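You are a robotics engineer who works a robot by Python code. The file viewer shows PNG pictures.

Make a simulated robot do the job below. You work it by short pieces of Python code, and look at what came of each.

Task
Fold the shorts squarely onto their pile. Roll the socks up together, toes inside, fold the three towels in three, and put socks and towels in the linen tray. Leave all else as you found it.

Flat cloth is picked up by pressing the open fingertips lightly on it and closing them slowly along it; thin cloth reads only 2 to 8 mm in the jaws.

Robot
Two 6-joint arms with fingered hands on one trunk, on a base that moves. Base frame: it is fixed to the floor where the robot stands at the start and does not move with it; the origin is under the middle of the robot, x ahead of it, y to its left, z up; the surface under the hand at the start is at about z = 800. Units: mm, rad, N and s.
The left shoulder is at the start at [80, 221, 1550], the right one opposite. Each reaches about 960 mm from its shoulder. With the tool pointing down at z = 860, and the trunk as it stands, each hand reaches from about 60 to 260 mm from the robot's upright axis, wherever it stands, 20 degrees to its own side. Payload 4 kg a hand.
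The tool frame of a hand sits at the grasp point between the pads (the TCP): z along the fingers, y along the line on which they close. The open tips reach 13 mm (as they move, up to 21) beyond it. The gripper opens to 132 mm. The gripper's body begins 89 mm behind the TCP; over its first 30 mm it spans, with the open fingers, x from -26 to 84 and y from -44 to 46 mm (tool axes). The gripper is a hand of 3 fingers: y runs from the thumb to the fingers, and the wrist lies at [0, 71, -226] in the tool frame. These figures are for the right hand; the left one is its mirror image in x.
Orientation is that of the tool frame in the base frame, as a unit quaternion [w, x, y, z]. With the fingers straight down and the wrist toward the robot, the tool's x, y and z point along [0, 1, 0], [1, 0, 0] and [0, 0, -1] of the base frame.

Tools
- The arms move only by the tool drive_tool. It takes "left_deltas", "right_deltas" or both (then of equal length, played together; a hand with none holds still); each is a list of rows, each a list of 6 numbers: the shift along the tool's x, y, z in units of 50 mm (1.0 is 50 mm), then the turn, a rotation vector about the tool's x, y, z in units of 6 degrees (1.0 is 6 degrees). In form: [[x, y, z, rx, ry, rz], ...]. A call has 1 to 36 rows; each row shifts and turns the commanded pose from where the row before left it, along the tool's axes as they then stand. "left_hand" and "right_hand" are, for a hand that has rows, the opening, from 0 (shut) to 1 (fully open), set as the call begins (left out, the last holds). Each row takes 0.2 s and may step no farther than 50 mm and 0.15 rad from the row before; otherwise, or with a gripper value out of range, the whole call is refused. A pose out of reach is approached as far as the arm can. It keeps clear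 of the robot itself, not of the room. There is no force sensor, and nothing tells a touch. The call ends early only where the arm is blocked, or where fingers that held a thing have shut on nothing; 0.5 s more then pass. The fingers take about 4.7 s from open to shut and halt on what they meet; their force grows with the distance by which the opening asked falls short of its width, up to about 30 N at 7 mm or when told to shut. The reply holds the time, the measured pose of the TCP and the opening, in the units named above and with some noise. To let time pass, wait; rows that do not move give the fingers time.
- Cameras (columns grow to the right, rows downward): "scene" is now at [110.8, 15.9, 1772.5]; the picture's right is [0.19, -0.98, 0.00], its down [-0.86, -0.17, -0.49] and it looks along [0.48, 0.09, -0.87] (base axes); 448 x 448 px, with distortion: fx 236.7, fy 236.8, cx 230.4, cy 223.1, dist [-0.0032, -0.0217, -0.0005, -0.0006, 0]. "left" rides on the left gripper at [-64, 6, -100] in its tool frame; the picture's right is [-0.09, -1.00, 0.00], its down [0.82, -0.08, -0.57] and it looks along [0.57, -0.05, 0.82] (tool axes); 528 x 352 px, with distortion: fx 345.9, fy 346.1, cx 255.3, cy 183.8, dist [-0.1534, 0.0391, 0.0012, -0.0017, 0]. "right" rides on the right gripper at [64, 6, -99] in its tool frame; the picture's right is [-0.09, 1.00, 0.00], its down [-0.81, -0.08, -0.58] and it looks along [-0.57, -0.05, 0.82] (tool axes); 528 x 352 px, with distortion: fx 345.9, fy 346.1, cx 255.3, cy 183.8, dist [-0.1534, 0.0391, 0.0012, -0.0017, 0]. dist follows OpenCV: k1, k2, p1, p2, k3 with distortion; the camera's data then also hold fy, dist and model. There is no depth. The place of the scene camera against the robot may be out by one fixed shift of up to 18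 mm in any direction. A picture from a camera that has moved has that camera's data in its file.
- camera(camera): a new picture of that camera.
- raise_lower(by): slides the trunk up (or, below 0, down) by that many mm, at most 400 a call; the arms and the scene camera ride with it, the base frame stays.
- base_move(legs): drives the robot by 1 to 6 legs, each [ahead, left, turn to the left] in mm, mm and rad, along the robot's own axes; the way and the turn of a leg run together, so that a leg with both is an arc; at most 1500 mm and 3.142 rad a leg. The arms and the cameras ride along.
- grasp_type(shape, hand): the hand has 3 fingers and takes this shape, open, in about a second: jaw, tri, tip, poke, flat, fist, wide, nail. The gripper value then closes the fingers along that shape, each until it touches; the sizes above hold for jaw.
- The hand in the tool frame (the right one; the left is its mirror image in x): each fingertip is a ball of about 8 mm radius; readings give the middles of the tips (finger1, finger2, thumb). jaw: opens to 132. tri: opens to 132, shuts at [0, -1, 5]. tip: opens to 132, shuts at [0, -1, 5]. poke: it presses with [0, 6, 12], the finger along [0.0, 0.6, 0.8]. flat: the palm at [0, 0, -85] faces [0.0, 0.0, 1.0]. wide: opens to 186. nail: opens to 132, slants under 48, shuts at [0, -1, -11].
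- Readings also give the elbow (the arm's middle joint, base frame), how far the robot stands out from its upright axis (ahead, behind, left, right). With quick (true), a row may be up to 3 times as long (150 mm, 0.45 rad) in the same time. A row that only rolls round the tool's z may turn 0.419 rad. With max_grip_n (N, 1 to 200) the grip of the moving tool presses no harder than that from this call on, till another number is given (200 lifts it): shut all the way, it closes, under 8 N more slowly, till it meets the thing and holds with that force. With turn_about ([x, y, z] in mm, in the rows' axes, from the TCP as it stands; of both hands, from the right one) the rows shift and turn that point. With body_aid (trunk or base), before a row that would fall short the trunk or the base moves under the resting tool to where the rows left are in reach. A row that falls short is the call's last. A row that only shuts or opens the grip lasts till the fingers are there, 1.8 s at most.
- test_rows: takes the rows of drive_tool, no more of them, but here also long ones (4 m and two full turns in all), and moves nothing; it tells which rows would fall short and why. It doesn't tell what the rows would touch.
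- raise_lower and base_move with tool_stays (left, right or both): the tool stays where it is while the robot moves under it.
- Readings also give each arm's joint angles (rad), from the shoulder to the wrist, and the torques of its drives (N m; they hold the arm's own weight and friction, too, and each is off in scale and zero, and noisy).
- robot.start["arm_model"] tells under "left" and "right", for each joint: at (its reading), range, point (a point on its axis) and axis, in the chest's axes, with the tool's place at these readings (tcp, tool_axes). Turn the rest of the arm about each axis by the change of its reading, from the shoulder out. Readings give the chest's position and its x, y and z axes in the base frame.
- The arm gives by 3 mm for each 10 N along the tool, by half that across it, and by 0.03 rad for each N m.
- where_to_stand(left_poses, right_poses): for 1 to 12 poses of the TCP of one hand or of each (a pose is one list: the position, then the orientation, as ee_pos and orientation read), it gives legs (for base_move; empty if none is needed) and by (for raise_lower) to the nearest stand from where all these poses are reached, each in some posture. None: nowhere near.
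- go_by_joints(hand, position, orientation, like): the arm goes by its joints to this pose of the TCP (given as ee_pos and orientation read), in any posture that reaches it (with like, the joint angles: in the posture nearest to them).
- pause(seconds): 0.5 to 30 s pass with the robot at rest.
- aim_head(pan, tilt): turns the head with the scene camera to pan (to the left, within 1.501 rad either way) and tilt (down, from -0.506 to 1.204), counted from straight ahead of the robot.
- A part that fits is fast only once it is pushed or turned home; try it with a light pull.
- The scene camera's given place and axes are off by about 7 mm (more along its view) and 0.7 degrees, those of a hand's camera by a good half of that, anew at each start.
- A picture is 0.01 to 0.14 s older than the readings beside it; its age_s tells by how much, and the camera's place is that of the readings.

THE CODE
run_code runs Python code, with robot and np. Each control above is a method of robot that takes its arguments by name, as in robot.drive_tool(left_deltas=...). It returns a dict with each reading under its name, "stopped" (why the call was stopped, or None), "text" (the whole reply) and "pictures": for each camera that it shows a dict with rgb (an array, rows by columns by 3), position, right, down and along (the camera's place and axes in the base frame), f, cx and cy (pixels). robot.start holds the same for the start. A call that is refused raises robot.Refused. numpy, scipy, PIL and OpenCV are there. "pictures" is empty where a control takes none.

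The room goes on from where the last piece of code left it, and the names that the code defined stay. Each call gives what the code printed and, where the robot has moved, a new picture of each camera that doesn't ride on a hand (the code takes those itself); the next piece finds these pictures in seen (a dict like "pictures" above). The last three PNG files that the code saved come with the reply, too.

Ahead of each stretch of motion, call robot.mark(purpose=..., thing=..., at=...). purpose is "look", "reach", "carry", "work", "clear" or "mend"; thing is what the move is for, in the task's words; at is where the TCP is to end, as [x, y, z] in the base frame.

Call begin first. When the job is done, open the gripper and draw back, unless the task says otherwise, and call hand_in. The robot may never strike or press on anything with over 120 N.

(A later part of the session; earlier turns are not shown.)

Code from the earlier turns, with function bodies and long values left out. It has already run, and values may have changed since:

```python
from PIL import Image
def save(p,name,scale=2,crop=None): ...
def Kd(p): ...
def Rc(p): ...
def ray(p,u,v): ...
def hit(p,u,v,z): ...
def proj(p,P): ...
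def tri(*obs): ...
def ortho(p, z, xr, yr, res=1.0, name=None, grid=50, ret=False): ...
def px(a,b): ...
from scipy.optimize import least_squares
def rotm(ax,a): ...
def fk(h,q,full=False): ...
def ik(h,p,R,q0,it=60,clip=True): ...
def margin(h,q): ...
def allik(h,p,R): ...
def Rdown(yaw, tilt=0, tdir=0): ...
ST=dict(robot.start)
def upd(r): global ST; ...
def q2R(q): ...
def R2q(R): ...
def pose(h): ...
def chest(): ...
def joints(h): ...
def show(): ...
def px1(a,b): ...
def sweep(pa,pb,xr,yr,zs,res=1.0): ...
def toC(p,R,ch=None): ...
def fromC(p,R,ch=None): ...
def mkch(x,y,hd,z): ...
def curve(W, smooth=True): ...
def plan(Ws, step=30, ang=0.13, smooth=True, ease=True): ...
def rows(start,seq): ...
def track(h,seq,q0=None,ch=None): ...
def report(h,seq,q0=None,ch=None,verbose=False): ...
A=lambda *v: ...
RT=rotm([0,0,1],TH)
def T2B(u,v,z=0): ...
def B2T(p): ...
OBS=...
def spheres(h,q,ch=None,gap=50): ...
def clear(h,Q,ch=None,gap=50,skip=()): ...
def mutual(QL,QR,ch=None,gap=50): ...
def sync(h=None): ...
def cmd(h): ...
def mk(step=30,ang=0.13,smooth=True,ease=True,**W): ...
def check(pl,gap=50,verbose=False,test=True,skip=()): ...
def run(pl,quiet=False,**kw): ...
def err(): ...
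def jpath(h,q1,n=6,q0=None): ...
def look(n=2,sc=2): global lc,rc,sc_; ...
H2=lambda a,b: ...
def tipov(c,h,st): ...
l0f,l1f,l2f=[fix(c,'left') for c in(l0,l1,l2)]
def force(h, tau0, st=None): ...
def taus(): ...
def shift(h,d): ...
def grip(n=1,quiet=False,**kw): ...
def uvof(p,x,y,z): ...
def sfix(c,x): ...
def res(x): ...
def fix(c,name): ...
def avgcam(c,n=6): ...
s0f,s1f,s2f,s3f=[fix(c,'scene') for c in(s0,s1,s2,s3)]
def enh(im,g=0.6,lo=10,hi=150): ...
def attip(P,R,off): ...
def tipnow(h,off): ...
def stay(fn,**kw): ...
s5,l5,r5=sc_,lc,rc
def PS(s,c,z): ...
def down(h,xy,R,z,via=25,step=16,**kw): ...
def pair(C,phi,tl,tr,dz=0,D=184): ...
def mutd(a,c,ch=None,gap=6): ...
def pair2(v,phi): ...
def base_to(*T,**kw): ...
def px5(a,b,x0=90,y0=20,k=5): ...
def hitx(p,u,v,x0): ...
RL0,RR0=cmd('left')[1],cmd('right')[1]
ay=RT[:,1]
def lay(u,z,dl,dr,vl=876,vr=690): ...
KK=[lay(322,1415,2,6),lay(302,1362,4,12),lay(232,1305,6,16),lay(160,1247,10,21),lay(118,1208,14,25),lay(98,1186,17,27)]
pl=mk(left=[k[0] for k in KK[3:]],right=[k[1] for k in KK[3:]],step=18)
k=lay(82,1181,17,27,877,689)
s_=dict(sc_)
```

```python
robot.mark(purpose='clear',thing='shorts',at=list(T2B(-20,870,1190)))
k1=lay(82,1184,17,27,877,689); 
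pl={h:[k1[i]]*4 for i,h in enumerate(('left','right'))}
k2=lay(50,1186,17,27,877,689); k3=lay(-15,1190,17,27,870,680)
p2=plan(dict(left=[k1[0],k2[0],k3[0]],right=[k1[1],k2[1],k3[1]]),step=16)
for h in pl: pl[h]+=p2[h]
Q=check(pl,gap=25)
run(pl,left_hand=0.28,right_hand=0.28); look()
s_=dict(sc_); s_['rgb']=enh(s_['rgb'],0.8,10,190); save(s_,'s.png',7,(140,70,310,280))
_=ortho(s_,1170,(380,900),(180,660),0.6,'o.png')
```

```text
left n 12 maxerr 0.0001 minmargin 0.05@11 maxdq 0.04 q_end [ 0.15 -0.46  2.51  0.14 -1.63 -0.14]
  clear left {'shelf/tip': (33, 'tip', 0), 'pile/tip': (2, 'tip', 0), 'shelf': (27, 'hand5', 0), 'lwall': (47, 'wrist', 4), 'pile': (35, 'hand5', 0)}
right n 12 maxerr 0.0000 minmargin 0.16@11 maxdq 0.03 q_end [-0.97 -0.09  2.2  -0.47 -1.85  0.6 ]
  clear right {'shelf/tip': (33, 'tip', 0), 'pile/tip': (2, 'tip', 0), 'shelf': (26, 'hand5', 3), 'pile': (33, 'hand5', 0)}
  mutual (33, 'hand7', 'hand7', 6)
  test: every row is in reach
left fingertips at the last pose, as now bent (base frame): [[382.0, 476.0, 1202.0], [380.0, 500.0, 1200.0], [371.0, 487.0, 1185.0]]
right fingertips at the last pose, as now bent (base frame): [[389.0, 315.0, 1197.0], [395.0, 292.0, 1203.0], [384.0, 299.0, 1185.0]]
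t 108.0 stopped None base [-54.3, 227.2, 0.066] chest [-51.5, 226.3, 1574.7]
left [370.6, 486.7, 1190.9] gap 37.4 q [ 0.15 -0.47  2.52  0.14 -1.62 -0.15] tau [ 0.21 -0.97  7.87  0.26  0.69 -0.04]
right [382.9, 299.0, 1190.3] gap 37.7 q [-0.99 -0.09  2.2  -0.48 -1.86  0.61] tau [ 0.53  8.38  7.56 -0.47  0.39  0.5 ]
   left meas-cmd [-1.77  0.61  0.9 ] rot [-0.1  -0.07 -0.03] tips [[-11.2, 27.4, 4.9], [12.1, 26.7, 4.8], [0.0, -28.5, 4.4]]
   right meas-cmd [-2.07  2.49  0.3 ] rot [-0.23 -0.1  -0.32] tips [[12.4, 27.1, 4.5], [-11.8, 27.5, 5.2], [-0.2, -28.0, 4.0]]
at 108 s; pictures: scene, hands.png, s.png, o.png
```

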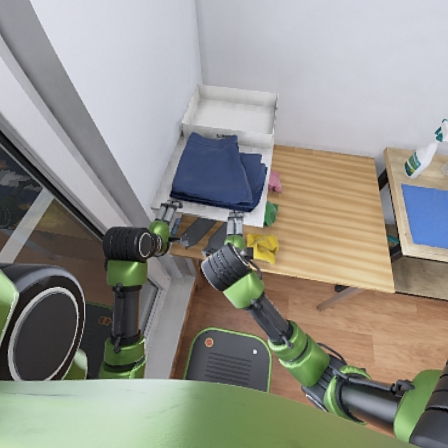

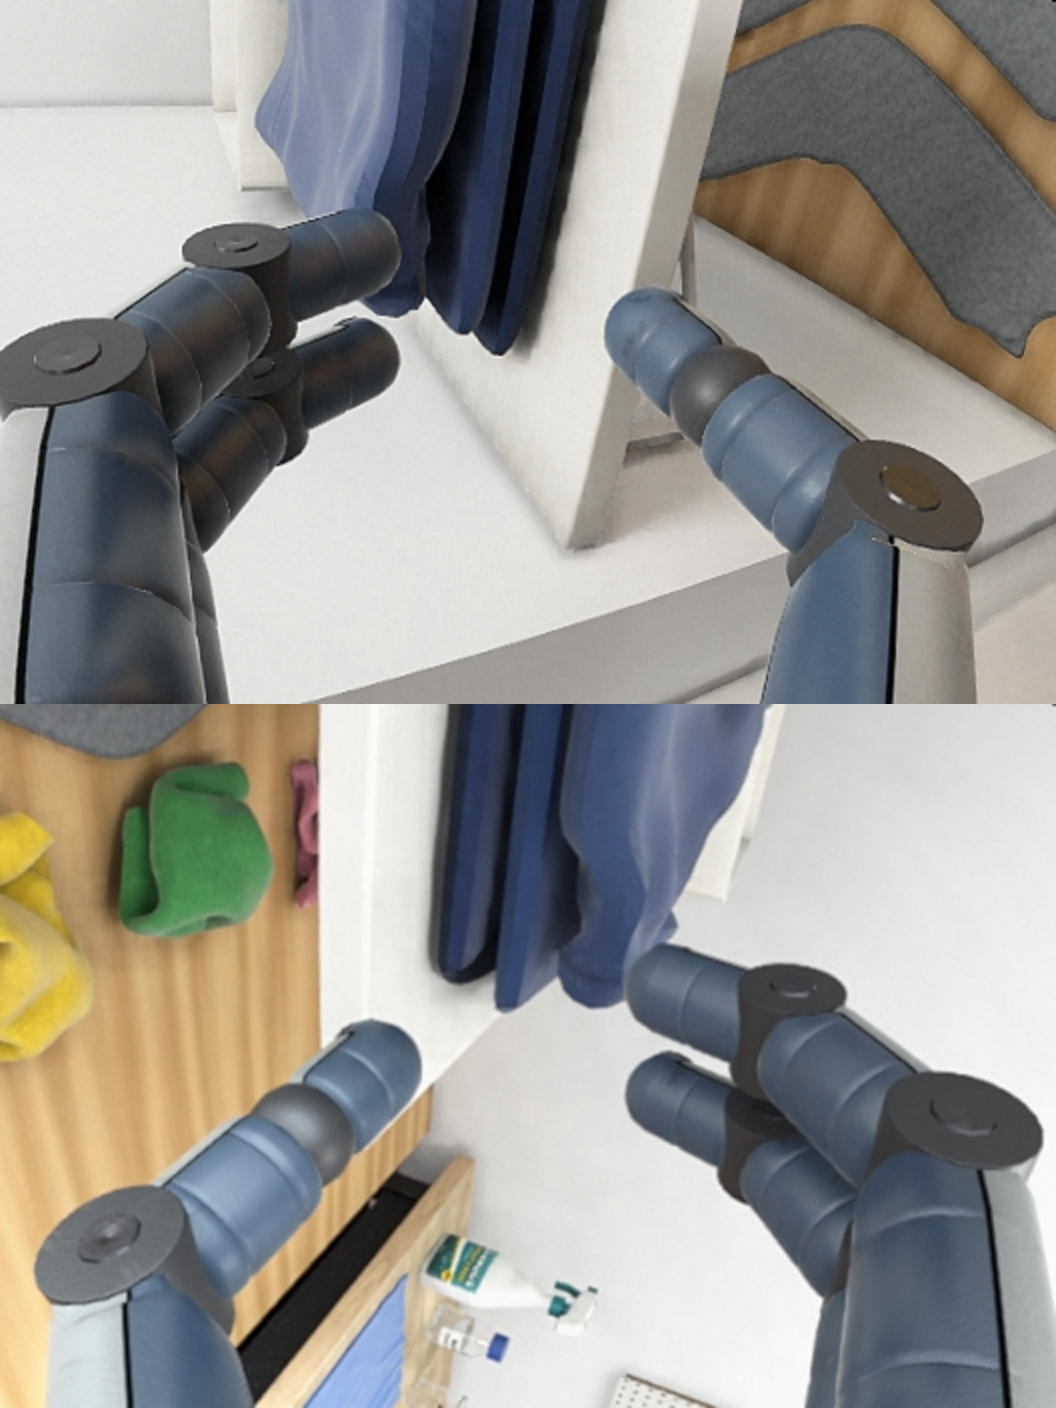

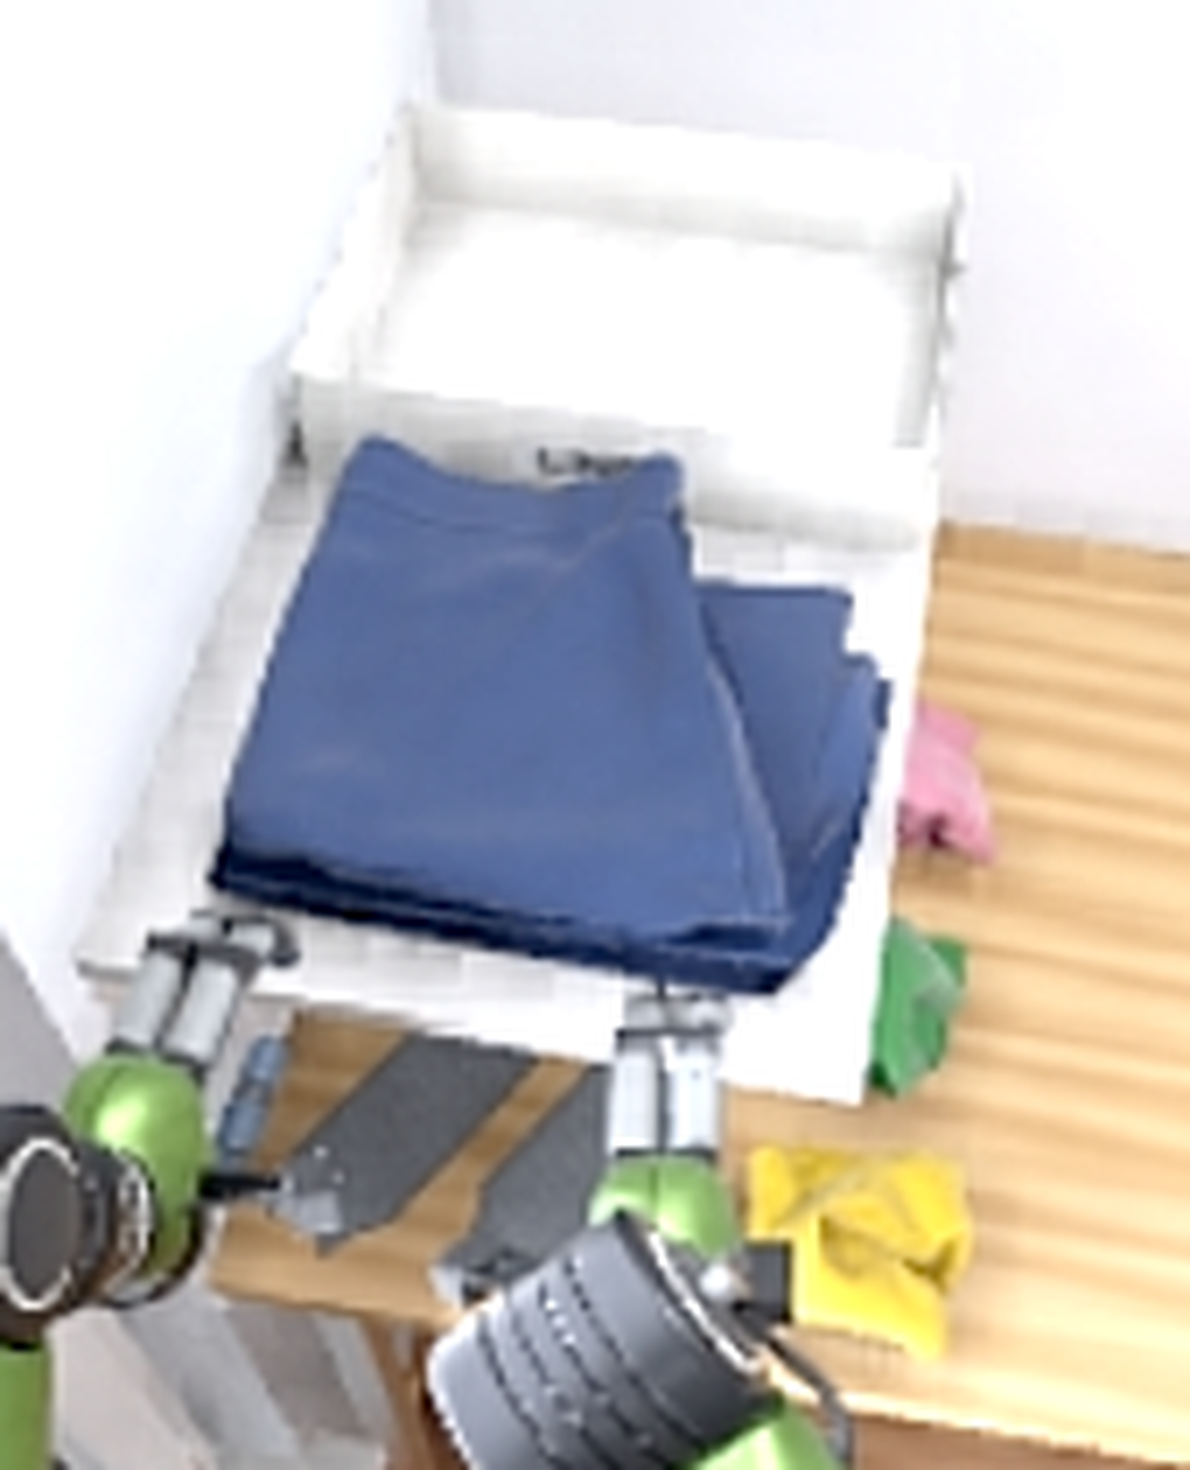

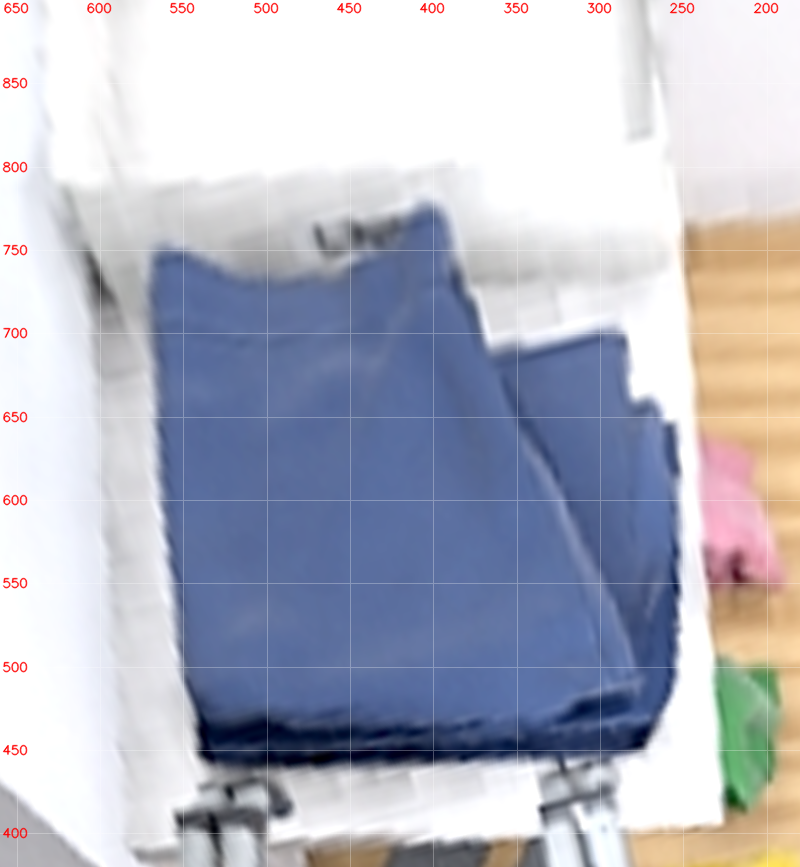

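```python
s7,l7,r7=sc_,lc,rc
def line_uz(obs):
    # line along table v: solve (u,z) from rays
    Aa=[];b=[]
    for p,u,v in obs:
        r=ray(p,u,v)@RT; o=B2T(p['position']); n=np.array([-r[2],r[0]]); n/=np.linalg.norm(n); Aa.append(n); b.append(n@o[[0,2]])
    x=np.linalg.lstsq(np.array(Aa),np.array(b),rcond=None)[0]; return x,np.array(Aa)@x-b
print('bottom edge',line_uz([(l7,*H2(607,545)),(l7,*H2(720,95)),(s7,*px5(860,1101,140,70,7)),(s7,*px5(480,1045,140,70,7)),(s5,*px5(410,1301,0,30,6)),(s0f,*px(519,659)),(s1f,*px1(428,771))]))
for a in((567,545),(668,100)):
    r=ray(l7,*H2(*a))@RT;o=B2T(l7['position']); print('top',o+r*(24-o[0])/r[0])
def orthoT(p,z,ur,vr,res=1.0,name=None,grid=50,ret=False):
    q=dict(p); q['position']=B2T(p['position'])
    for k in('right','down','along'): q[k]=np.array(p[k])@RT
    return ortho(q,z,ur,vr,res,name,grid,ret)
a=orthoT(l0f,804,(-20,500),(620,1030),0.7);b=orthoT(l1f,804,(-20,500),(620,1030),0.7);c=orthoT(s2f,804,(-20,500),(620,1030),0.7)
Image.fromarray(np.hstack([a,b,c])).save('o.png')
save(l7,'l.png',2)
```

```text
bottom edge (array([  35.8 , 1107.28]), array([ 1.91, -1.23, -1.93,  1.13,  0.14, -1.12,  1.13]))
top [  24.    978.77 1133.2 ]
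top [  24.   834.9 1135. ]
at 108 s; pictures: o.png, l.png
```

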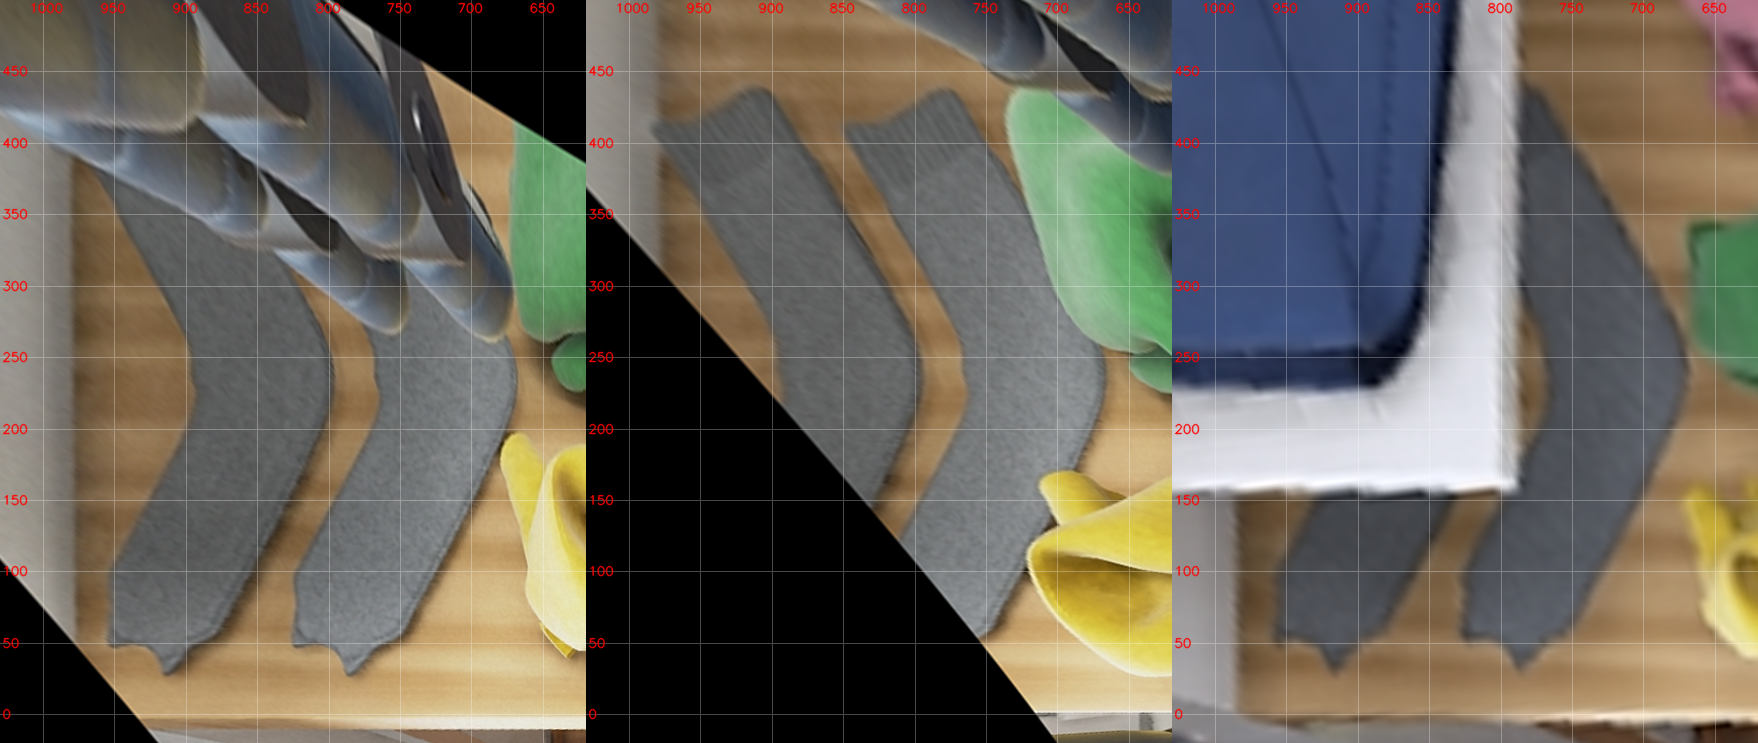

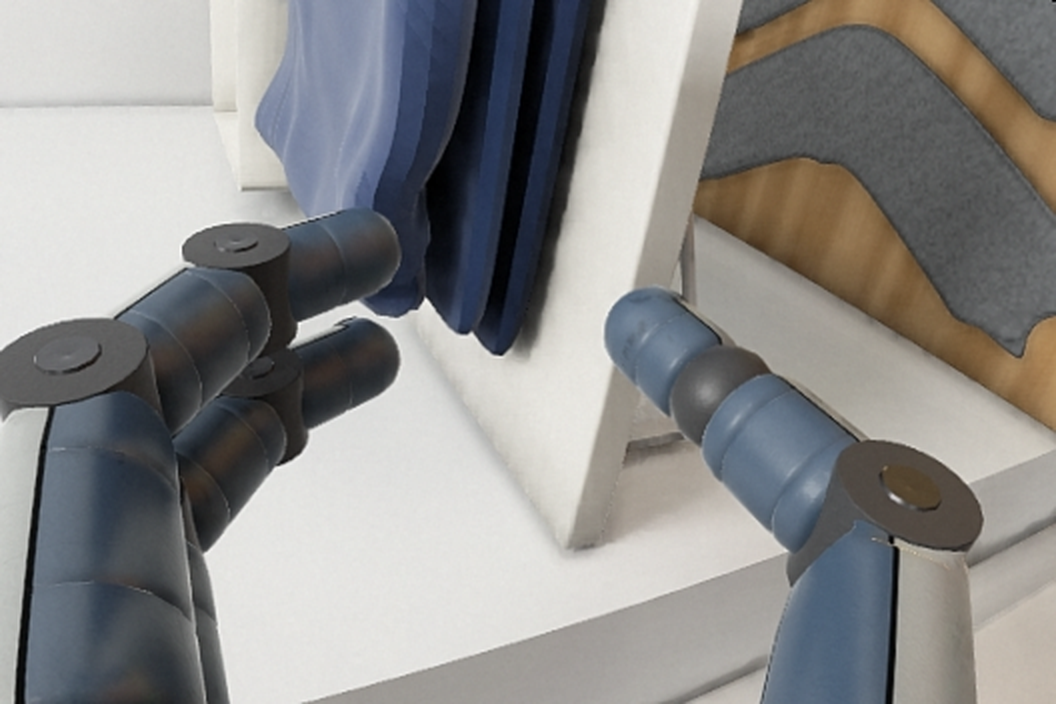

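```python
OBS['shelf']=((33,598,1105),(700,1010,1130)); OBS['pile']=((72,617,1128),(355,935,1200)); OBS['lwall']=((-800,980,0),(900,1200,2500)); OBS['towels']=((40,535,800),(560,700,872))
def spheres(h,q,ch=None,gap=50):
    p,R,P,Ax=fk(h,q,True); sx=1 if h=='right' else -1; g=gap/2+8; kn=37+0.36*(g-8)*1.0+0.2*max(0,g-30)
    L=[((12,g,5),8),((-12,g,5),8),((0,-g,5),8),((12,kn,-45),13),((-12,kn,-45),13),((0,-kn,-45),13),((0,0,-115),46),((64*sx,6,-102),22),((0,20,-160),46)]
    S=[(p+R@A(*a),r,'tip' if i<3 else 'hand%d'%i) for i,(a,r) in enumerate(L)]
    S+=[(P[4]+Ax[4]*22,55,'wrist'),(P[4]-Ax[4]*22,55,'wrist'),(P[2],68,'elbow')]
    S+=[(P[3]+(P[4]-P[3])*t,48,'fore') for t in (0,.25,.5,.75)]+[(P[1]+(P[2]-P[1])*t,60,'upper') for t in (0,.25,.5,.75)]
    c,Rc_=ch if ch is not None else chest()
    return [(Rc_@a+c,r,n) for a,r,n in S]
def RdT(yaw,tilt=0,tdir=0): return Rdown(yaw+3.8,tilt,tdir+3.8)
def sols(h,p,R,ch=None): return [(q,round(margin(h,q),2)) for q in allik(h,*toC(p,R,ch)) if q[4]<0]
for cz in (1420,1480,1574):
    ch=mkch(29,-70,0,cz); print(cz)
    for v in (770,900):
        S=sols('left',T2B(88,v,818),RdT(160,8,70),ch); print(v,S)
        if S: clear('left',[S[0][0]],ch,gap=44)
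    for nm,P,R in(('cuff',T2B(260,70,1200),RdT(100,40,300)),('toe',T2B(150,310,830),RdT(95)),('back',T2B(150,290,830),RdT(95,45,275)),('fwd',T2B(150,290,850),RdT(95,70,95))):
        S=sols('left',P,R,ch); print(nm,S)
        if S: clear('left',[S[0][0]],ch,gap=30)
```

```text
1420
770 [(array([ 0.66, -0.01,  1.68,  0.52, -1.18,  2.07]), 0.83)]
  clear left {'table/tip': (1, 'tip', 0), 'towels/tip': (52, 'tip', 0), 'table': (46, 'hand3', 0), 'shelf': (-1, 'wrist', 0), 'pile': (37, 'wrist', 0), 'towels': (35, 'hand6', 0)}
900 [(array([ 0.9 ,  0.22,  1.39,  0.62, -1.26,  1.83]), 0.75)]
  clear left {'table/tip': (1, 'tip', 0), 'lwall/tip': (50, 'tip', 0), 'table': (46, 'hand3', 0), 'shelf': (-3, 'wrist', 0), 'lwall': (10, 'hand7', 0), 'pile': (33, 'wrist', 0)}
cuff [(array([-0.49,  0.71,  1.49,  0.83, -1.07,  2.26]), 0.74)]
  clear left {}
toe [(array([-0.3 ,  0.26,  1.38,  0.64, -1.34,  1.97]), 0.66)]
  clear left {'table/tip': (15, 'tip', 0)}
back [(array([-0.06,  0.21,  1.1 ,  1.54, -1.35,  1.33]), 0.66)]
  clear left {'table/tip': (0, 'tip', 0), 'table': (17, 'hand4', 0), 'towels': (3, 'wrist', 0)}
fwd []
1480
770 [(array([ 0.66,  0.01,  1.49,  0.57, -1.02,  1.96]), 0.98)]
  clear left {'table/tip': (1, 'tip', 0), 'towels/tip': (52, 'tip', 0), 'table': (46, 'hand3', 0), 'shelf': (-2, 'wrist', 0), 'pile': (35, 'wrist', 0), 'towels': (35, 'hand6', 0)}
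900 [(array([ 0.9 ,  0.25,  1.18,  0.67, -1.11,  1.7 ]), 0.9)]
  clear left {'table/tip': (1, 'tip', 0), 'lwall/tip': (50, 'tip', 0), 'table': (46, 'hand3', 0), 'shelf': (-4, 'wrist', 0), 'lwall': (10, 'hand7', 0), 'pile': (32, 'wrist', 0)}
cuff [(array([-0.49,  0.63,  1.43,  0.89, -0.98,  2.15]), 0.86)]
  clear left {}
toe [(array([-0.3 ,  0.29,  1.17,  0.67, -1.19,  1.86]), 0.81)]
  clear left {'table/tip': (15, 'tip', 0)}
back [(array([-0.06,  0.33,  0.74,  1.6 , -1.34,  1.07]), 0.66)]
  clear left {'table/tip': (0, 'tip', 0), 'table': (17, 'hand4', 0), 'towels': (5, 'wrist', 0)}
fwd []
1574
770 [(array([ 0.66,  0.1 ,  1.08,  0.71, -0.77,  1.73]), 1.05)]
  clear left {'table/tip': (1, 'tip', 0), 'towels/tip': (52, 'tip', 0), 'table': (46, 'hand3', 0), 'shelf': (-4, 'wrist', 0), 'pile': (32, 'wrist', 0), 'towels': (35, 'hand6', 0)}
900 [(array([ 0.9 ,  0.43,  0.61,  0.86, -0.82,  1.37]), 0.57)]
  clear left {'table/tip': (1, 'tip', 0), 'lwall/tip': (50, 'tip', 0), 'table': (46, 'hand3', 0), 'shelf': (-5, 'wrist', 0), 'lwall': (10, 'hand7', 0), 'pile': (30, 'wrist', 0)}
cuff [(array([-0.49,  0.56,  1.28,  1.03, -0.85,  1.91]), 1.09)]
  clear left {}
toe [(array([-0.3 ,  0.45,  0.62,  0.82, -0.91,  1.55]), 0.58)]
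  clear left {'table/tip': (15, 'tip', 0)}
back []
fwd []
at 108 s; pictures: none, as the robot has not moved
```

```python
ch=mkch(29,-70,0,1450)
for u,yw,t in((76,163,0),(76,163,3),(72,168,4),(76,170,3)):
    for v in (776,906):
        R=rotm(RT[:,1],-np.radians(t))@RdT(yw,10,yw-90)
        S=sols('left',T2B(u,v,819),R,ch); print(u,yw,t,v,S,[ (R@A(*a))[2].round(1) for a in((12,28,5),(-12,28,5),(0,-28,4))]); clear('left',[S[0][0]],ch,gap=40)
```

```text
76 163 0 776 [(array([ 0.67, -0.04,  1.63,  0.5 , -1.06,  2.04]), 0.94)] [np.float64(-7.0), np.float64(-2.8), np.float64(-3.9)]
  clear left {'table/tip': (2, 'tip', 0), 'table': (46, 'hand3', 0), 'shelf': (4, 'wrist', 0), 'pile': (45, 'wrist', 0), 'towels': (37, 'hand6', 0)}
76 163 0 906 [(array([ 0.91,  0.2 ,  1.34,  0.62, -1.15,  1.79]), 0.86)] [np.float64(-7.0), np.float64(-2.8), np.float64(-3.9)]
  clear left {'table/tip': (2, 'tip', 0), 'lwall/tip': (46, 'tip', 0), 'table': (46, 'hand3', 0), 'shelf': (1, 'wrist', 0), 'lwall': (7, 'hand7', 0), 'pile': (41, 'wrist', 0)}
76 163 3 776 [(array([ 0.69, -0.07,  1.64,  0.56, -1.02,  1.99]), 0.93)] [np.float64(-8.6), np.float64(-4.0), np.float64(-2.5)]
  clear left {'table/tip': (0, 'tip', 0), 'table': (44, 'hand3', 0), 'shelf': (12, 'wrist', 0), 'pile': (55, 'wrist', 0), 'towels': (37, 'hand6', 0)}
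76 163 3 906 [(array([ 0.93,  0.18,  1.36,  0.68, -1.13,  1.74]), 0.88)] [np.float64(-8.6), np.float64(-4.0), np.float64(-2.5)]
  clear left {'table/tip': (0, 'tip', 0), 'lwall/tip': (46, 'tip', 0), 'table': (44, 'hand3', 0), 'shelf': (9, 'wrist', 0), 'lwall': (7, 'hand7', 0), 'pile': (52, 'wrist', 0)}
72 168 4 776 [(array([ 0.68, -0.09,  1.66,  0.53, -0.96,  2.08]), 0.91)] [np.float64(-9.1), np.float64(-4.6), np.float64(-2.0)]
  clear left {'table/tip': (0, 'tip', 0), 'table': (43, 'hand3', 0), 'shelf': (18, 'wrist', 0), 'towels': (36, 'hand6', 0)}
72 168 4 906 [(array([ 0.93,  0.15,  1.38,  0.66, -1.07,  1.82]), 0.94)] [np.float64(-9.1), np.float64(-4.6), np.float64(-2.0)]
  clear left {'table/tip': (0, 'tip', 0), 'lwall/tip': (48, 'tip', 0), 'table': (43, 'hand3', 0), 'shelf': (14, 'wrist', 0), 'lwall': (6, 'hand7', 0), 'pile': (57, 'wrist', 0)}
76 170 3 776 [(array([ 0.66, -0.08,  1.65,  0.48, -0.95,  2.15]), 0.85)] [np.float64(-8.5), np.float64(-4.2), np.float64(-2.5)]
  clear left {'table/tip': (0, 'tip', 0), 'table': (44, 'hand3', 0), 'shelf': (12, 'wrist', 0), 'pile': (54, 'wrist', 0), 'towels': (36, 'hand6', 0)}
76 170 3 906 [(array([ 0.91,  0.16,  1.38,  0.62, -1.05,  1.88]), 0.96)] [np.float64(-8.5), np.float64(-4.2), np.float64(-2.5)]
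  clear left {'table/tip': (0, 'tip', 0), 'lwall/tip': (49, 'tip', 0), 'table': (44, 'hand3', 0), 'shelf': (9, 'wrist', 0), 'lwall': (6, 'hand7', 0), 'pile': (50, 'wrist', 0)}
at 108 s; pictures: none, as the robot has not moved
```

```python
def basecheck(X,Y,Hd,cz=None,n=20):
    c,Rc_=chest(); h0=np.degrees(np.arctan2(Rc_[1,0],Rc_[0,0])); cz=cz or c[2]
    for h in('left','right'):
        best={}
        for t in np.linspace(0,1,n):
            ch=mkch(c[0]+(X-c[0])*t,c[1]+(Y-c[1])*t,h0+(Hd-h0)*t,cz)
            for cc,r,nm in spheres(h,joints(h),ch,ST[h+'_finger_gap']):
                tt=B2T(cc)
                for o,(lo,hi) in OBS.items():
                    d=np.linalg.norm(np.maximum(0,np.maximum(A(*lo)-tt,tt-A(*hi))))-r
                    if o not in best or d<best[o][0]: best[o]=(round(d),nm,round(t,2))
        print(h,{k:v for k,v in best.items() if v[0]<70})
basecheck(113,-200,0,1380)
RS=rotm(RT[:,1],-np.radians(3))@RdT(163,10,73)
for cz in (1340,1380,1420):
    ch=mkch(113,-200,0,cz); print(cz)
    for nm,P,R in(('B',T2B(76,776,819),RS),('A',T2B(76,902,819),RS),('cuff',T2B(300,50,1200),RdT(100,30,300)),('toe',T2B(150,310,830),RdT(95)),('back',T2B(150,290,830),RdT(95,45,275)),('fwd',T2B(150,290,850),RdT(95,70,95)),('back2',T2B(170,200,830),RdT(130,45,310)),('fwd2',T2B(170,200,850),RdT(130,70,130))):
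        S=sols('left',P,R,ch); print(nm,S,end='')
        if S: clear('left',[S[0][0]],ch,gap=30,skip=('table',))
        else: print()
```

```text
left {'shelf': (35, 'hand4', np.float64(0.47)), 'lwall': (15, 'wrist', np.float64(0.0)), 'pile': (64, 'hand3', np.float64(0.58))}
right {'shelf': (57, 'hand4', np.float64(0.21))}
1340
B [(array([ 1.08,  0.07,  1.8 ,  0.67, -1.49,  1.84]), 0.52)]  clear left {'shelf': (10, 'wrist', 0), 'pile': (53, 'wrist', 0), 'towels': (37, 'hand6', 0)}
A [(array([ 1.21,  0.37,  1.4 ,  0.72, -1.49,  1.68]), 0.52)]  clear left {'lwall/tip': (51, 'tip', 0), 'shelf': (9, 'wrist', 0), 'lwall': (11, 'hand7', 0), 'pile': (51, 'wrist', 0)}
cuff [(array([-0.35,  0.77,  1.79,  0.79, -1.54,  2.53]), 0.47)]  clear left {}
toe [(array([-0.03,  0.01,  1.94,  0.7 , -1.74,  1.95]), 0.27)]  clear left {}
back [(array([ 0.29, -0.03,  1.64,  1.49, -1.71,  1.6 ]), 0.3)]  clear left {'towels': (2, 'wrist', 0)}
fwd []
back2 [(array([-0.15, -0.3 ,  1.89,  1.4 , -0.67,  1.71]), 0.68)]  clear left {}
fwd2 [(array([-0.54,  0.95,  0.25, -0.13, -1.7 ,  2.89]), 0.11), (array([-0.54,  0.98,  0.18, -0.13, -1.67,  2.9 ]), 0.1)]  clear left {'other': (42, 'wrist', 0)}
1380
B [(array([ 1.08,  0.06,  1.7 ,  0.68, -1.4 ,  1.77]), 0.61)]  clear left {'shelf': (10, 'wrist', 0), 'pile': (52, 'wrist', 0), 'towels': (37, 'hand6', 0)}
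A [(array([ 1.21,  0.37,  1.29,  0.73, -1.4 ,  1.6 ]), 0.6)]  clear left {'lwall/tip': (51, 'tip', 0), 'shelf': (8, 'wrist', 0), 'lwall': (11, 'hand7', 0), 'pile': (50, 'wrist', 0)}
cuff [(array([-0.35,  0.69,  1.79,  0.79, -1.48,  2.47]), 0.52)]  clear left {}
toe [(array([-0.03, -0.01,  1.84,  0.69, -1.65,  1.88]), 0.36)]  clear left {}
back [(array([ 0.29, -0.02,  1.51,  1.47, -1.7 ,  1.48]), 0.31)]  clear left {'towels': (2, 'wrist', 0)}
fwd [(array([-0.61,  0.35,  1.2 , -0.39, -1.9 ,  2.27]), 0.11)]  clear left {}
back2 [(array([-0.15, -0.28,  1.76,  1.55, -0.66,  1.53]), 0.81)]  clear left {}
fwd2 []
1420
B [(array([ 1.08,  0.06,  1.59,  0.69, -1.31,  1.7 ]), 0.7)]  clear left {'shelf': (9, 'wrist', 0), 'pile': (51, 'wrist', 0), 'towels': (37, 'hand6', 0)}
A [(array([ 1.21,  0.38,  1.16,  0.74, -1.31,  1.52]), 0.66)]  clear left {'lwall/tip': (51, 'tip', 0), 'shelf': (8, 'wrist', 0), 'lwall': (11, 'hand7', 0), 'pile': (50, 'wrist', 0)}
cuff [(array([-0.35,  0.62,  1.78,  0.8 , -1.42,  2.41]), 0.58)]  clear left {}
toe [(array([-0.03, -0.02,  1.74,  0.68, -1.56,  1.8 ]), 0.45)]  clear left {}
back [(array([ 0.29,  0.01,  1.36,  1.46, -1.69,  1.35]), 0.32)]  clear left {'towels': (3, 'wrist', 0)}
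fwd [(array([-0.61,  0.37,  1.04, -0.38, -1.78,  2.32]), 0.23)]  clear left {}
back2 [(array([-0.15, -0.26,  1.61,  1.7 , -0.66,  1.34]), 0.9)]  clear left {}
fwd2 []
at 108 s; pictures: none, as the robot has not moved
```

```python
basecheck(113,-200,0,1395)
robot.mark(purpose='reach',thing='socks',at=list(T2B(76,776,819)))
upd(robot.raise_lower(by=-180)); base_to((110,-200,0)); show(); err(); look(); s8,l8,r8=sc_,lc,rc
_=orthoT(s8,803,(-50,800),(-50,1030),0.9,'o.png')
```

```text
left {'shelf': (20, 'hand4', np.float64(0.47)), 'lwall': (15, 'wrist', np.float64(0.0)), 'pile': (50, 'hand3', np.float64(0.58))}
right {'shelf': (47, 'hand3', np.float64(0.26))}
t 113.6 stopped None base [117.2, -203.7, 0.007] chest [112.6, -199.4, 1394.5]
left [551.1, 33.2, 1009.6] gap 37.4 q [ 0.15 -0.47  2.52  0.14 -1.62 -0.15] tau [ 0.13 -0.12  8.05  0.28  0.61 -0.04]
right [551.3, -154.2, 1010.0] gap 37.7 q [-0.99 -0.09  2.19 -0.48 -1.86  0.61] tau [ 0.93  9.04  7.5  -0.63  0.21  0.55]
   left meas-cmd [-1.14  0.8  -0.01] rot [-0.1  -0.05 -0.01] tips [[-11.2, 27.4, 4.9], [12.1, 26.7, 4.8], [0.0, -28.5, 4.4]]
   right meas-cmd [-1.47  3.4   0.12] rot [-0.22 -0.16 -0.37] tips [[12.4, 27.1, 4.5], [-11.8, 27.5, 5.2], [-0.2, -28.0, 4.0]]
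at 114 s; pictures: scene, hands.png, o.png
```

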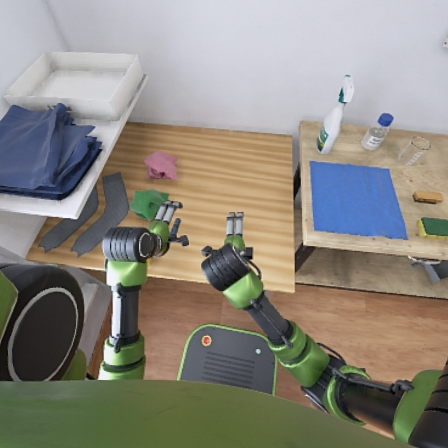

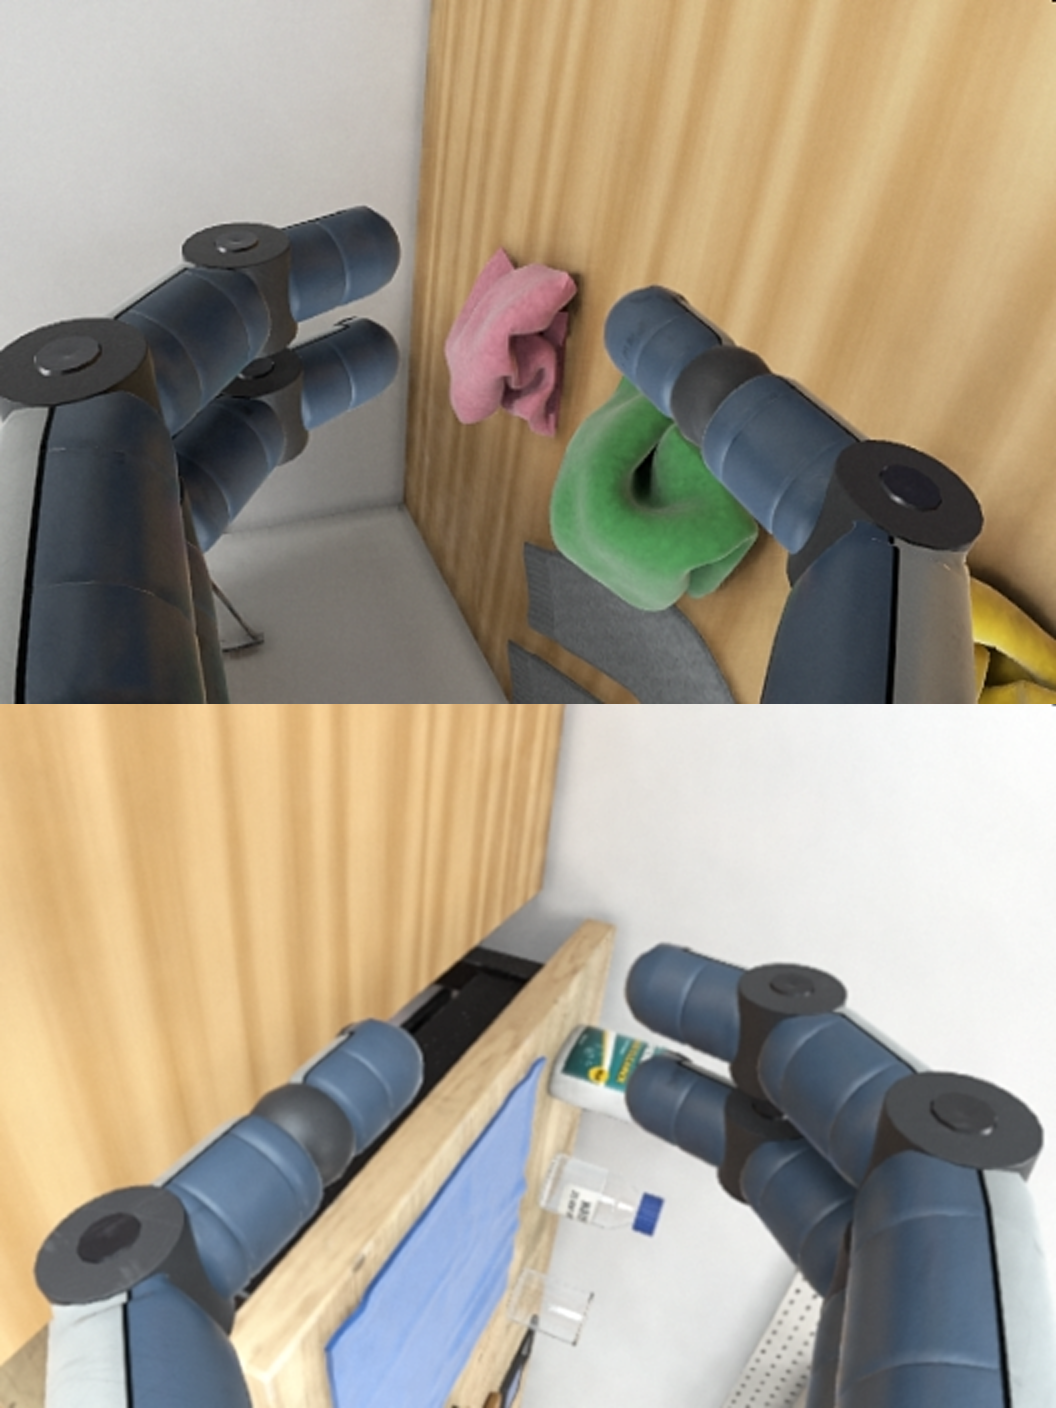

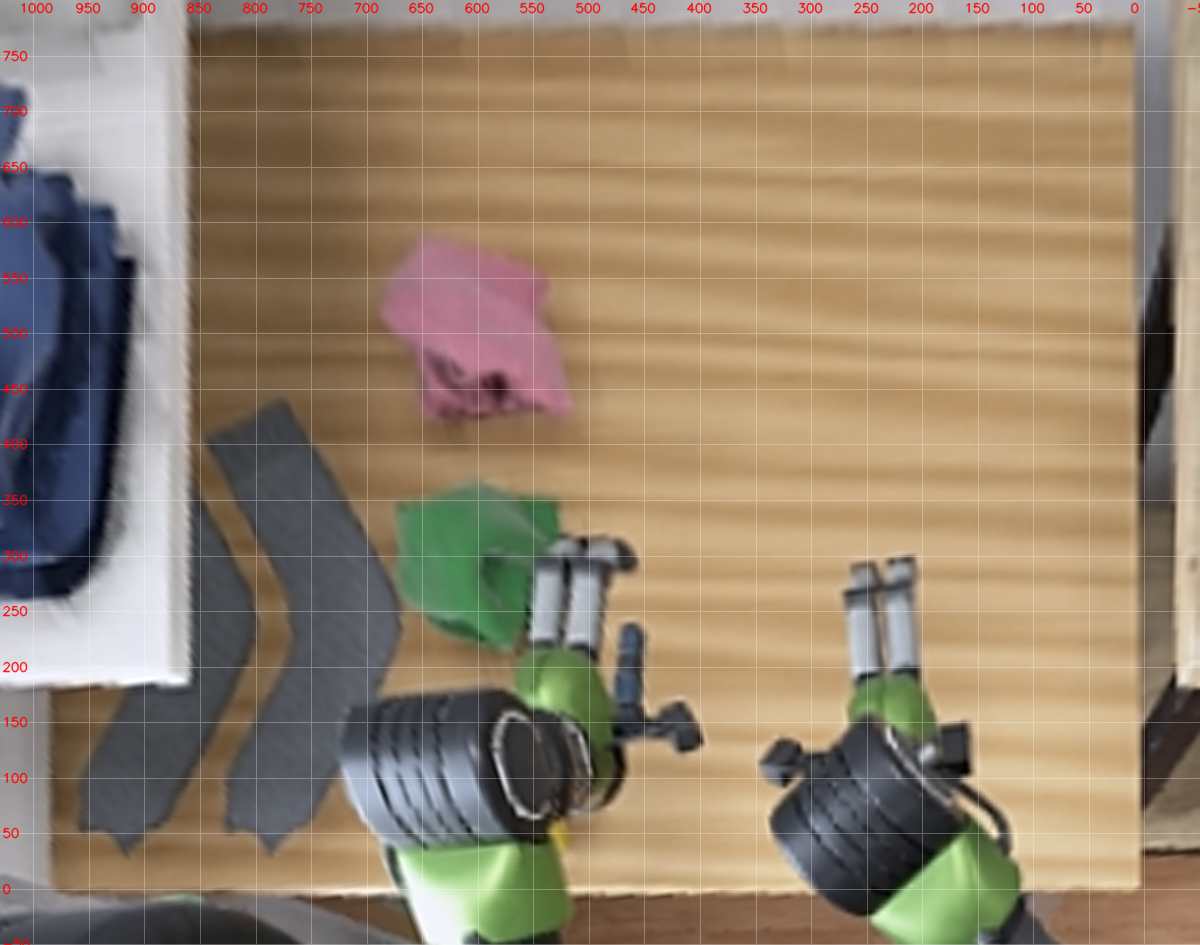

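```python
sync()
HL=(T2B(5,776,865),RS); qL,_=ik('left',*toC(*HL),[1.1,0,1.7,0.68,-1.4,1.77]); print(qL,_)
WL=jpath('left',qL,8); WL[-1]=HL
for w in WL: print(B2T(w[0]).round())
HR=(A(490,-560,1010),Rdown(70,25,-15)); qR,_=ik('right',*toC(*HR),[0.4,-0.2,2.2,-0.4,-1.8,-1.2]); print(qR,_)
WR=jpath('right',qR,8); WR[-1]=HR
WL+=[(T2B(55,776,838),RS),(T2B(72,776,832),RS)]; WR+=[HR,HR]
pl=mk(left=WL,right=WR,step=40,ang=0.145); Q=check(pl,gap=40)
```

```text
[ 1.24 -0.02  1.88  0.72 -1.58  1.72] 1.182655961079175e-07
[149. 464. 993.]
[154. 525. 973.]
[146. 584. 951.]
[128. 638. 929.]
[102. 684. 907.]
[ 71. 722. 889.]
[ 38. 752. 874.]
[  5. 776. 865.]
[ 0.21 -0.23  2.51 -0.75 -1.87 -1.66] 4.4533774940880934e-06
left n 23 maxerr 0.0000 minmargin 0.07@0 maxdq 0.10 q_end [ 1.08  0.05  1.71  0.68 -1.4   1.77]
  clear left {'table/tip': (13, 'tip', 22), 'towels/tip': (1, 'tip', 14), 'table': (57, 'hand3', 22), 'shelf': (-23, 'wrist', 11), 'pile': (20, 'wrist', 12), 'towels': (30, 'hand5', 17)}
right n 23 maxerr 0.0000 minmargin 0.05@19 maxdq 0.12 q_end [ 0.21 -0.23  2.51 -0.75 -1.87 -1.66]
  clear right {}
  mutual (48, 'hand7', 'hand7', 0)
  test: left hand would fall short: row 4, 5, 6, 7, 8, 9, 10 (row 4: the arm would meet the robot's body; short by 25.0 mm and 0.14 rad; another posture of the arm reaches the last pose; with body_aid the robot looks for a place from which the rows are in reach)
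left fingertips at the last pose, as now bent (base frame): [[444.0, 416.0, 829.0], [439.0, 393.0, 824.0], [495.0, 392.0, 829.0]]
right fingertips at the last pose, as now bent (base frame): [[492.0, -532.0, 1001.0], [512.0, -540.0, 1011.0], [483.0, -588.0, 1004.0]]
at 114 s; pictures: scene
```

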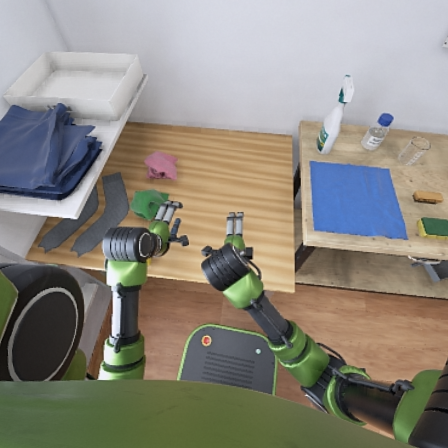

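```python
for q in Q['left'][:13]: print(q, fk('left',q,True)[2][2].round())
def mind(h,q,gap=50,ch=None,skip=()):
    S=spheres(h,q,ch,gap); P=B2T(np.array([s[0] for s in S])); r=np.array([s[1] for s in S]); d=1e9
    for o,(lo,hi) in OBS.items():
        if o in skip: continue
        d=min(d,(np.linalg.norm(np.maximum(0,np.maximum(A(*lo)-P,P-A(*hi))),axis=1)-r).min())
    return d
def elbow_ok(h,q):
    E_=fk(h,q,True)[2][2]; y=abs(E_[1]); return max(y-200,E_[0]-30)
def jopt(h,q1,q0=None,gap=50,want=25,n=12,skip=(),mm=0.05):
    q0=joints(h) if q0 is None else q0; t=np.linspace(0,1,n+1)[1:]
    def path(v): return q0+np.outer(t,q1-q0)+np.outer(np.sin(np.pi*t),v[:6])+np.outer(np.sin(2*np.pi*t),v[6:])
    def rs(v):
        Qp=path(v)[:-1]
        return np.r_[v[:6]*2,v[6:]*4,[0.2*max(0,want-mind(h,q,gap,None,skip)) for q in Qp],[0.3*max(0,3-elbow_ok(h,q)) for q in Qp],[30*max(0,mm-margin(h,q)) for q in Qp]]
    o=least_squares(rs,np.zeros(12),max_nfev=30); Qp=path(o.x); print('jopt',o.x,o.cost)
    return [fromC(*fk(h,q)) for q in Qp]
WL=jopt('left',qL,gap=40,n=8); WL[-1]=HL
for w in WL: print(B2T(w[0]).round())
WL+=[(T2B(55,776,838),RS),(T2B(72,776,832),RS)]
pl=mk(left=WL,right=WR,step=40,ang=0.145); Q=check(pl,gap=40)
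```

```text
[ 0.18 -0.45  2.5   0.16 -1.62 -0.1 ] [ -49.  197. -354.]
[ 0.24 -0.43  2.47  0.19 -1.62 -0.01] [ -40.  192. -357.]
[ 0.29 -0.41  2.44  0.22 -1.61  0.09] [ -32.  187. -359.]
[ 0.35 -0.39  2.41  0.25 -1.61  0.18] [ -24.  184. -361.]
[ 0.4  -0.37  2.38  0.28 -1.61  0.27] [ -14.  182. -363.]
[ 0.45 -0.34  2.34  0.3  -1.61  0.37] [  -3.  181. -366.]
[ 0.51 -0.32  2.31  0.33 -1.61  0.46] [   6.  181. -368.]
[ 0.56 -0.3   2.28  0.36 -1.6   0.55] [  15.  181. -369.]
[ 0.61 -0.27  2.25  0.39 -1.6   0.64] [  24.  183. -371.]
[ 0.67 -0.25  2.22  0.42 -1.6   0.74] [  33.  185. -372.]
[ 0.72 -0.23  2.19  0.45 -1.6   0.83] [  41.  188. -373.]
[ 0.77 -0.21  2.16  0.48 -1.6   0.92] [  49.  192. -374.]
[ 0.83 -0.19  2.12  0.5  -1.59  1.02] [  56.  197. -375.]
jopt [-0.03 -0.03  0.12 -0.02 -0.07  0.01 -0.14  0.12 -0.05 -0.01  0.06 -0.01] 10.234538795505912
[ 183.  428. 1029.]
[ 206.  474. 1031.]
[ 185.  548. 1006.]
[118. 620. 961.]
[ 40. 663. 916.]
[ -9. 689. 881.]
[-17. 725. 864.]
[  5. 776. 865.]
left n 23 maxerr 0.0000 minmargin 0.07@0 maxdq 0.12 q_end [ 1.08  0.05  1.71  0.68 -1.4   1.77]
  clear left {'table/tip': (13, 'tip', 22), 'towels/tip': (12, 'tip', 14), 'table': (57, 'hand3', 22), 'shelf': (2, 'wrist', 22), 'pile': (42, 'wrist', 8), 'towels': (26, 'hand5', 18)}
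right n 23 maxerr 0.0000 minmargin 0.05@19 maxdq 0.16 q_end [ 0.21 -0.23  2.51 -0.75 -1.87 -1.66]
  clear right {}
  mutual (49, 'hand7', 'hand7', 0)
  test: every row is in reach
left fingertips at the last pose, as now bent (base frame): [[444.0, 416.0, 829.0], [439.0, 393.0, 824.0], [495.0, 392.0, 829.0]]
right fingertips at the last pose, as now bent (base frame): [[492.0, -532.0, 1001.0], [512.0, -540.0, 1011.0], [483.0, -588.0, 1004.0]]
at 114 s; pictures: scene
```

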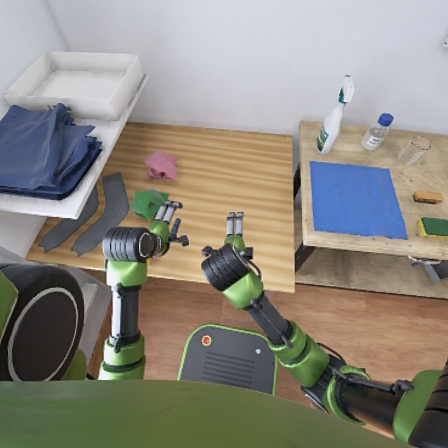

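```python
WL=WL[:-2]+[(T2B(40,776,840),RS),(T2B(58,776,831),RS)]
pl=mk(left=WL,right=WR,step=40,ang=0.145); Q=check(pl,gap=40,test=False)
run(pl,left_hand=0.33); look()
def tipsT(h): 
    p,R=pose(h); return np.array([B2T(p+R@A(*t)) for t in ST[h+'_fingertips']]).round(1)
print(tipsT('left'))
_=orthoT(lc,805,(-10,200),(660,880),0.25,'o.png',grid=20)
```

```text
left n 23 maxerr 0.0000 minmargin 0.07@0 maxdq 0.12 q_end [ 1.11  0.03  1.73  0.69 -1.42  1.74]
  clear left {'table/tip': (12, 'tip', 22), 'towels/tip': (10, 'tip', 14), 'table': (56, 'hand3', 22), 'shelf': (2, 'wrist', 8), 'pile': (41, 'wrist', 8), 'towels': (26, 'hand5', 18)}
right n 23 maxerr 0.0000 minmargin 0.05@20 maxdq 0.16 q_end [ 0.21 -0.23  2.51 -0.75 -1.87 -1.66]
  clear right {}
  mutual (49, 'hand7', 'hand7', 0)
t 118.7 stopped None base [117.3, -204.0, 0.007] chest [113.9, -201.3, 1394.5]
left [452.7, 396.1, 831.2] gap 42.8 q [ 1.11  0.03  1.73  0.69 -1.43  1.74] tau [-0.65  9.95  8.05  0.58  0.4  -0.08]
right [491.2, -562.0, 1009.5] gap 37.7 q [ 0.22 -0.23  2.52 -0.75 -1.87 -1.66] tau [ 0.33  5.35  7.08 -0.53  0.33  0.59]
   left meas-cmd [ 1.26 -1.04  0.2 ] rot [ 0.18  0.12 -0.25] tips [[-11.8, 30.4, 5.1], [11.7, 29.8, 5.0], [0.6, -30.6, 4.2]]
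   right meas-cmd [ 1.2 -2.  -0.5] rot [0.1  0.07 0.09] tips [[12.4, 27.1, 4.5], [-11.8, 27.5, 5.2], [0.0, -27.6, 4.1]]
[[ 34.  795.9 827. ]
 [ 28.  773.6 822.7]
 [ 88.6 765.9 828.4]]
at 119 s; pictures: scene, hands.png, o.png
```

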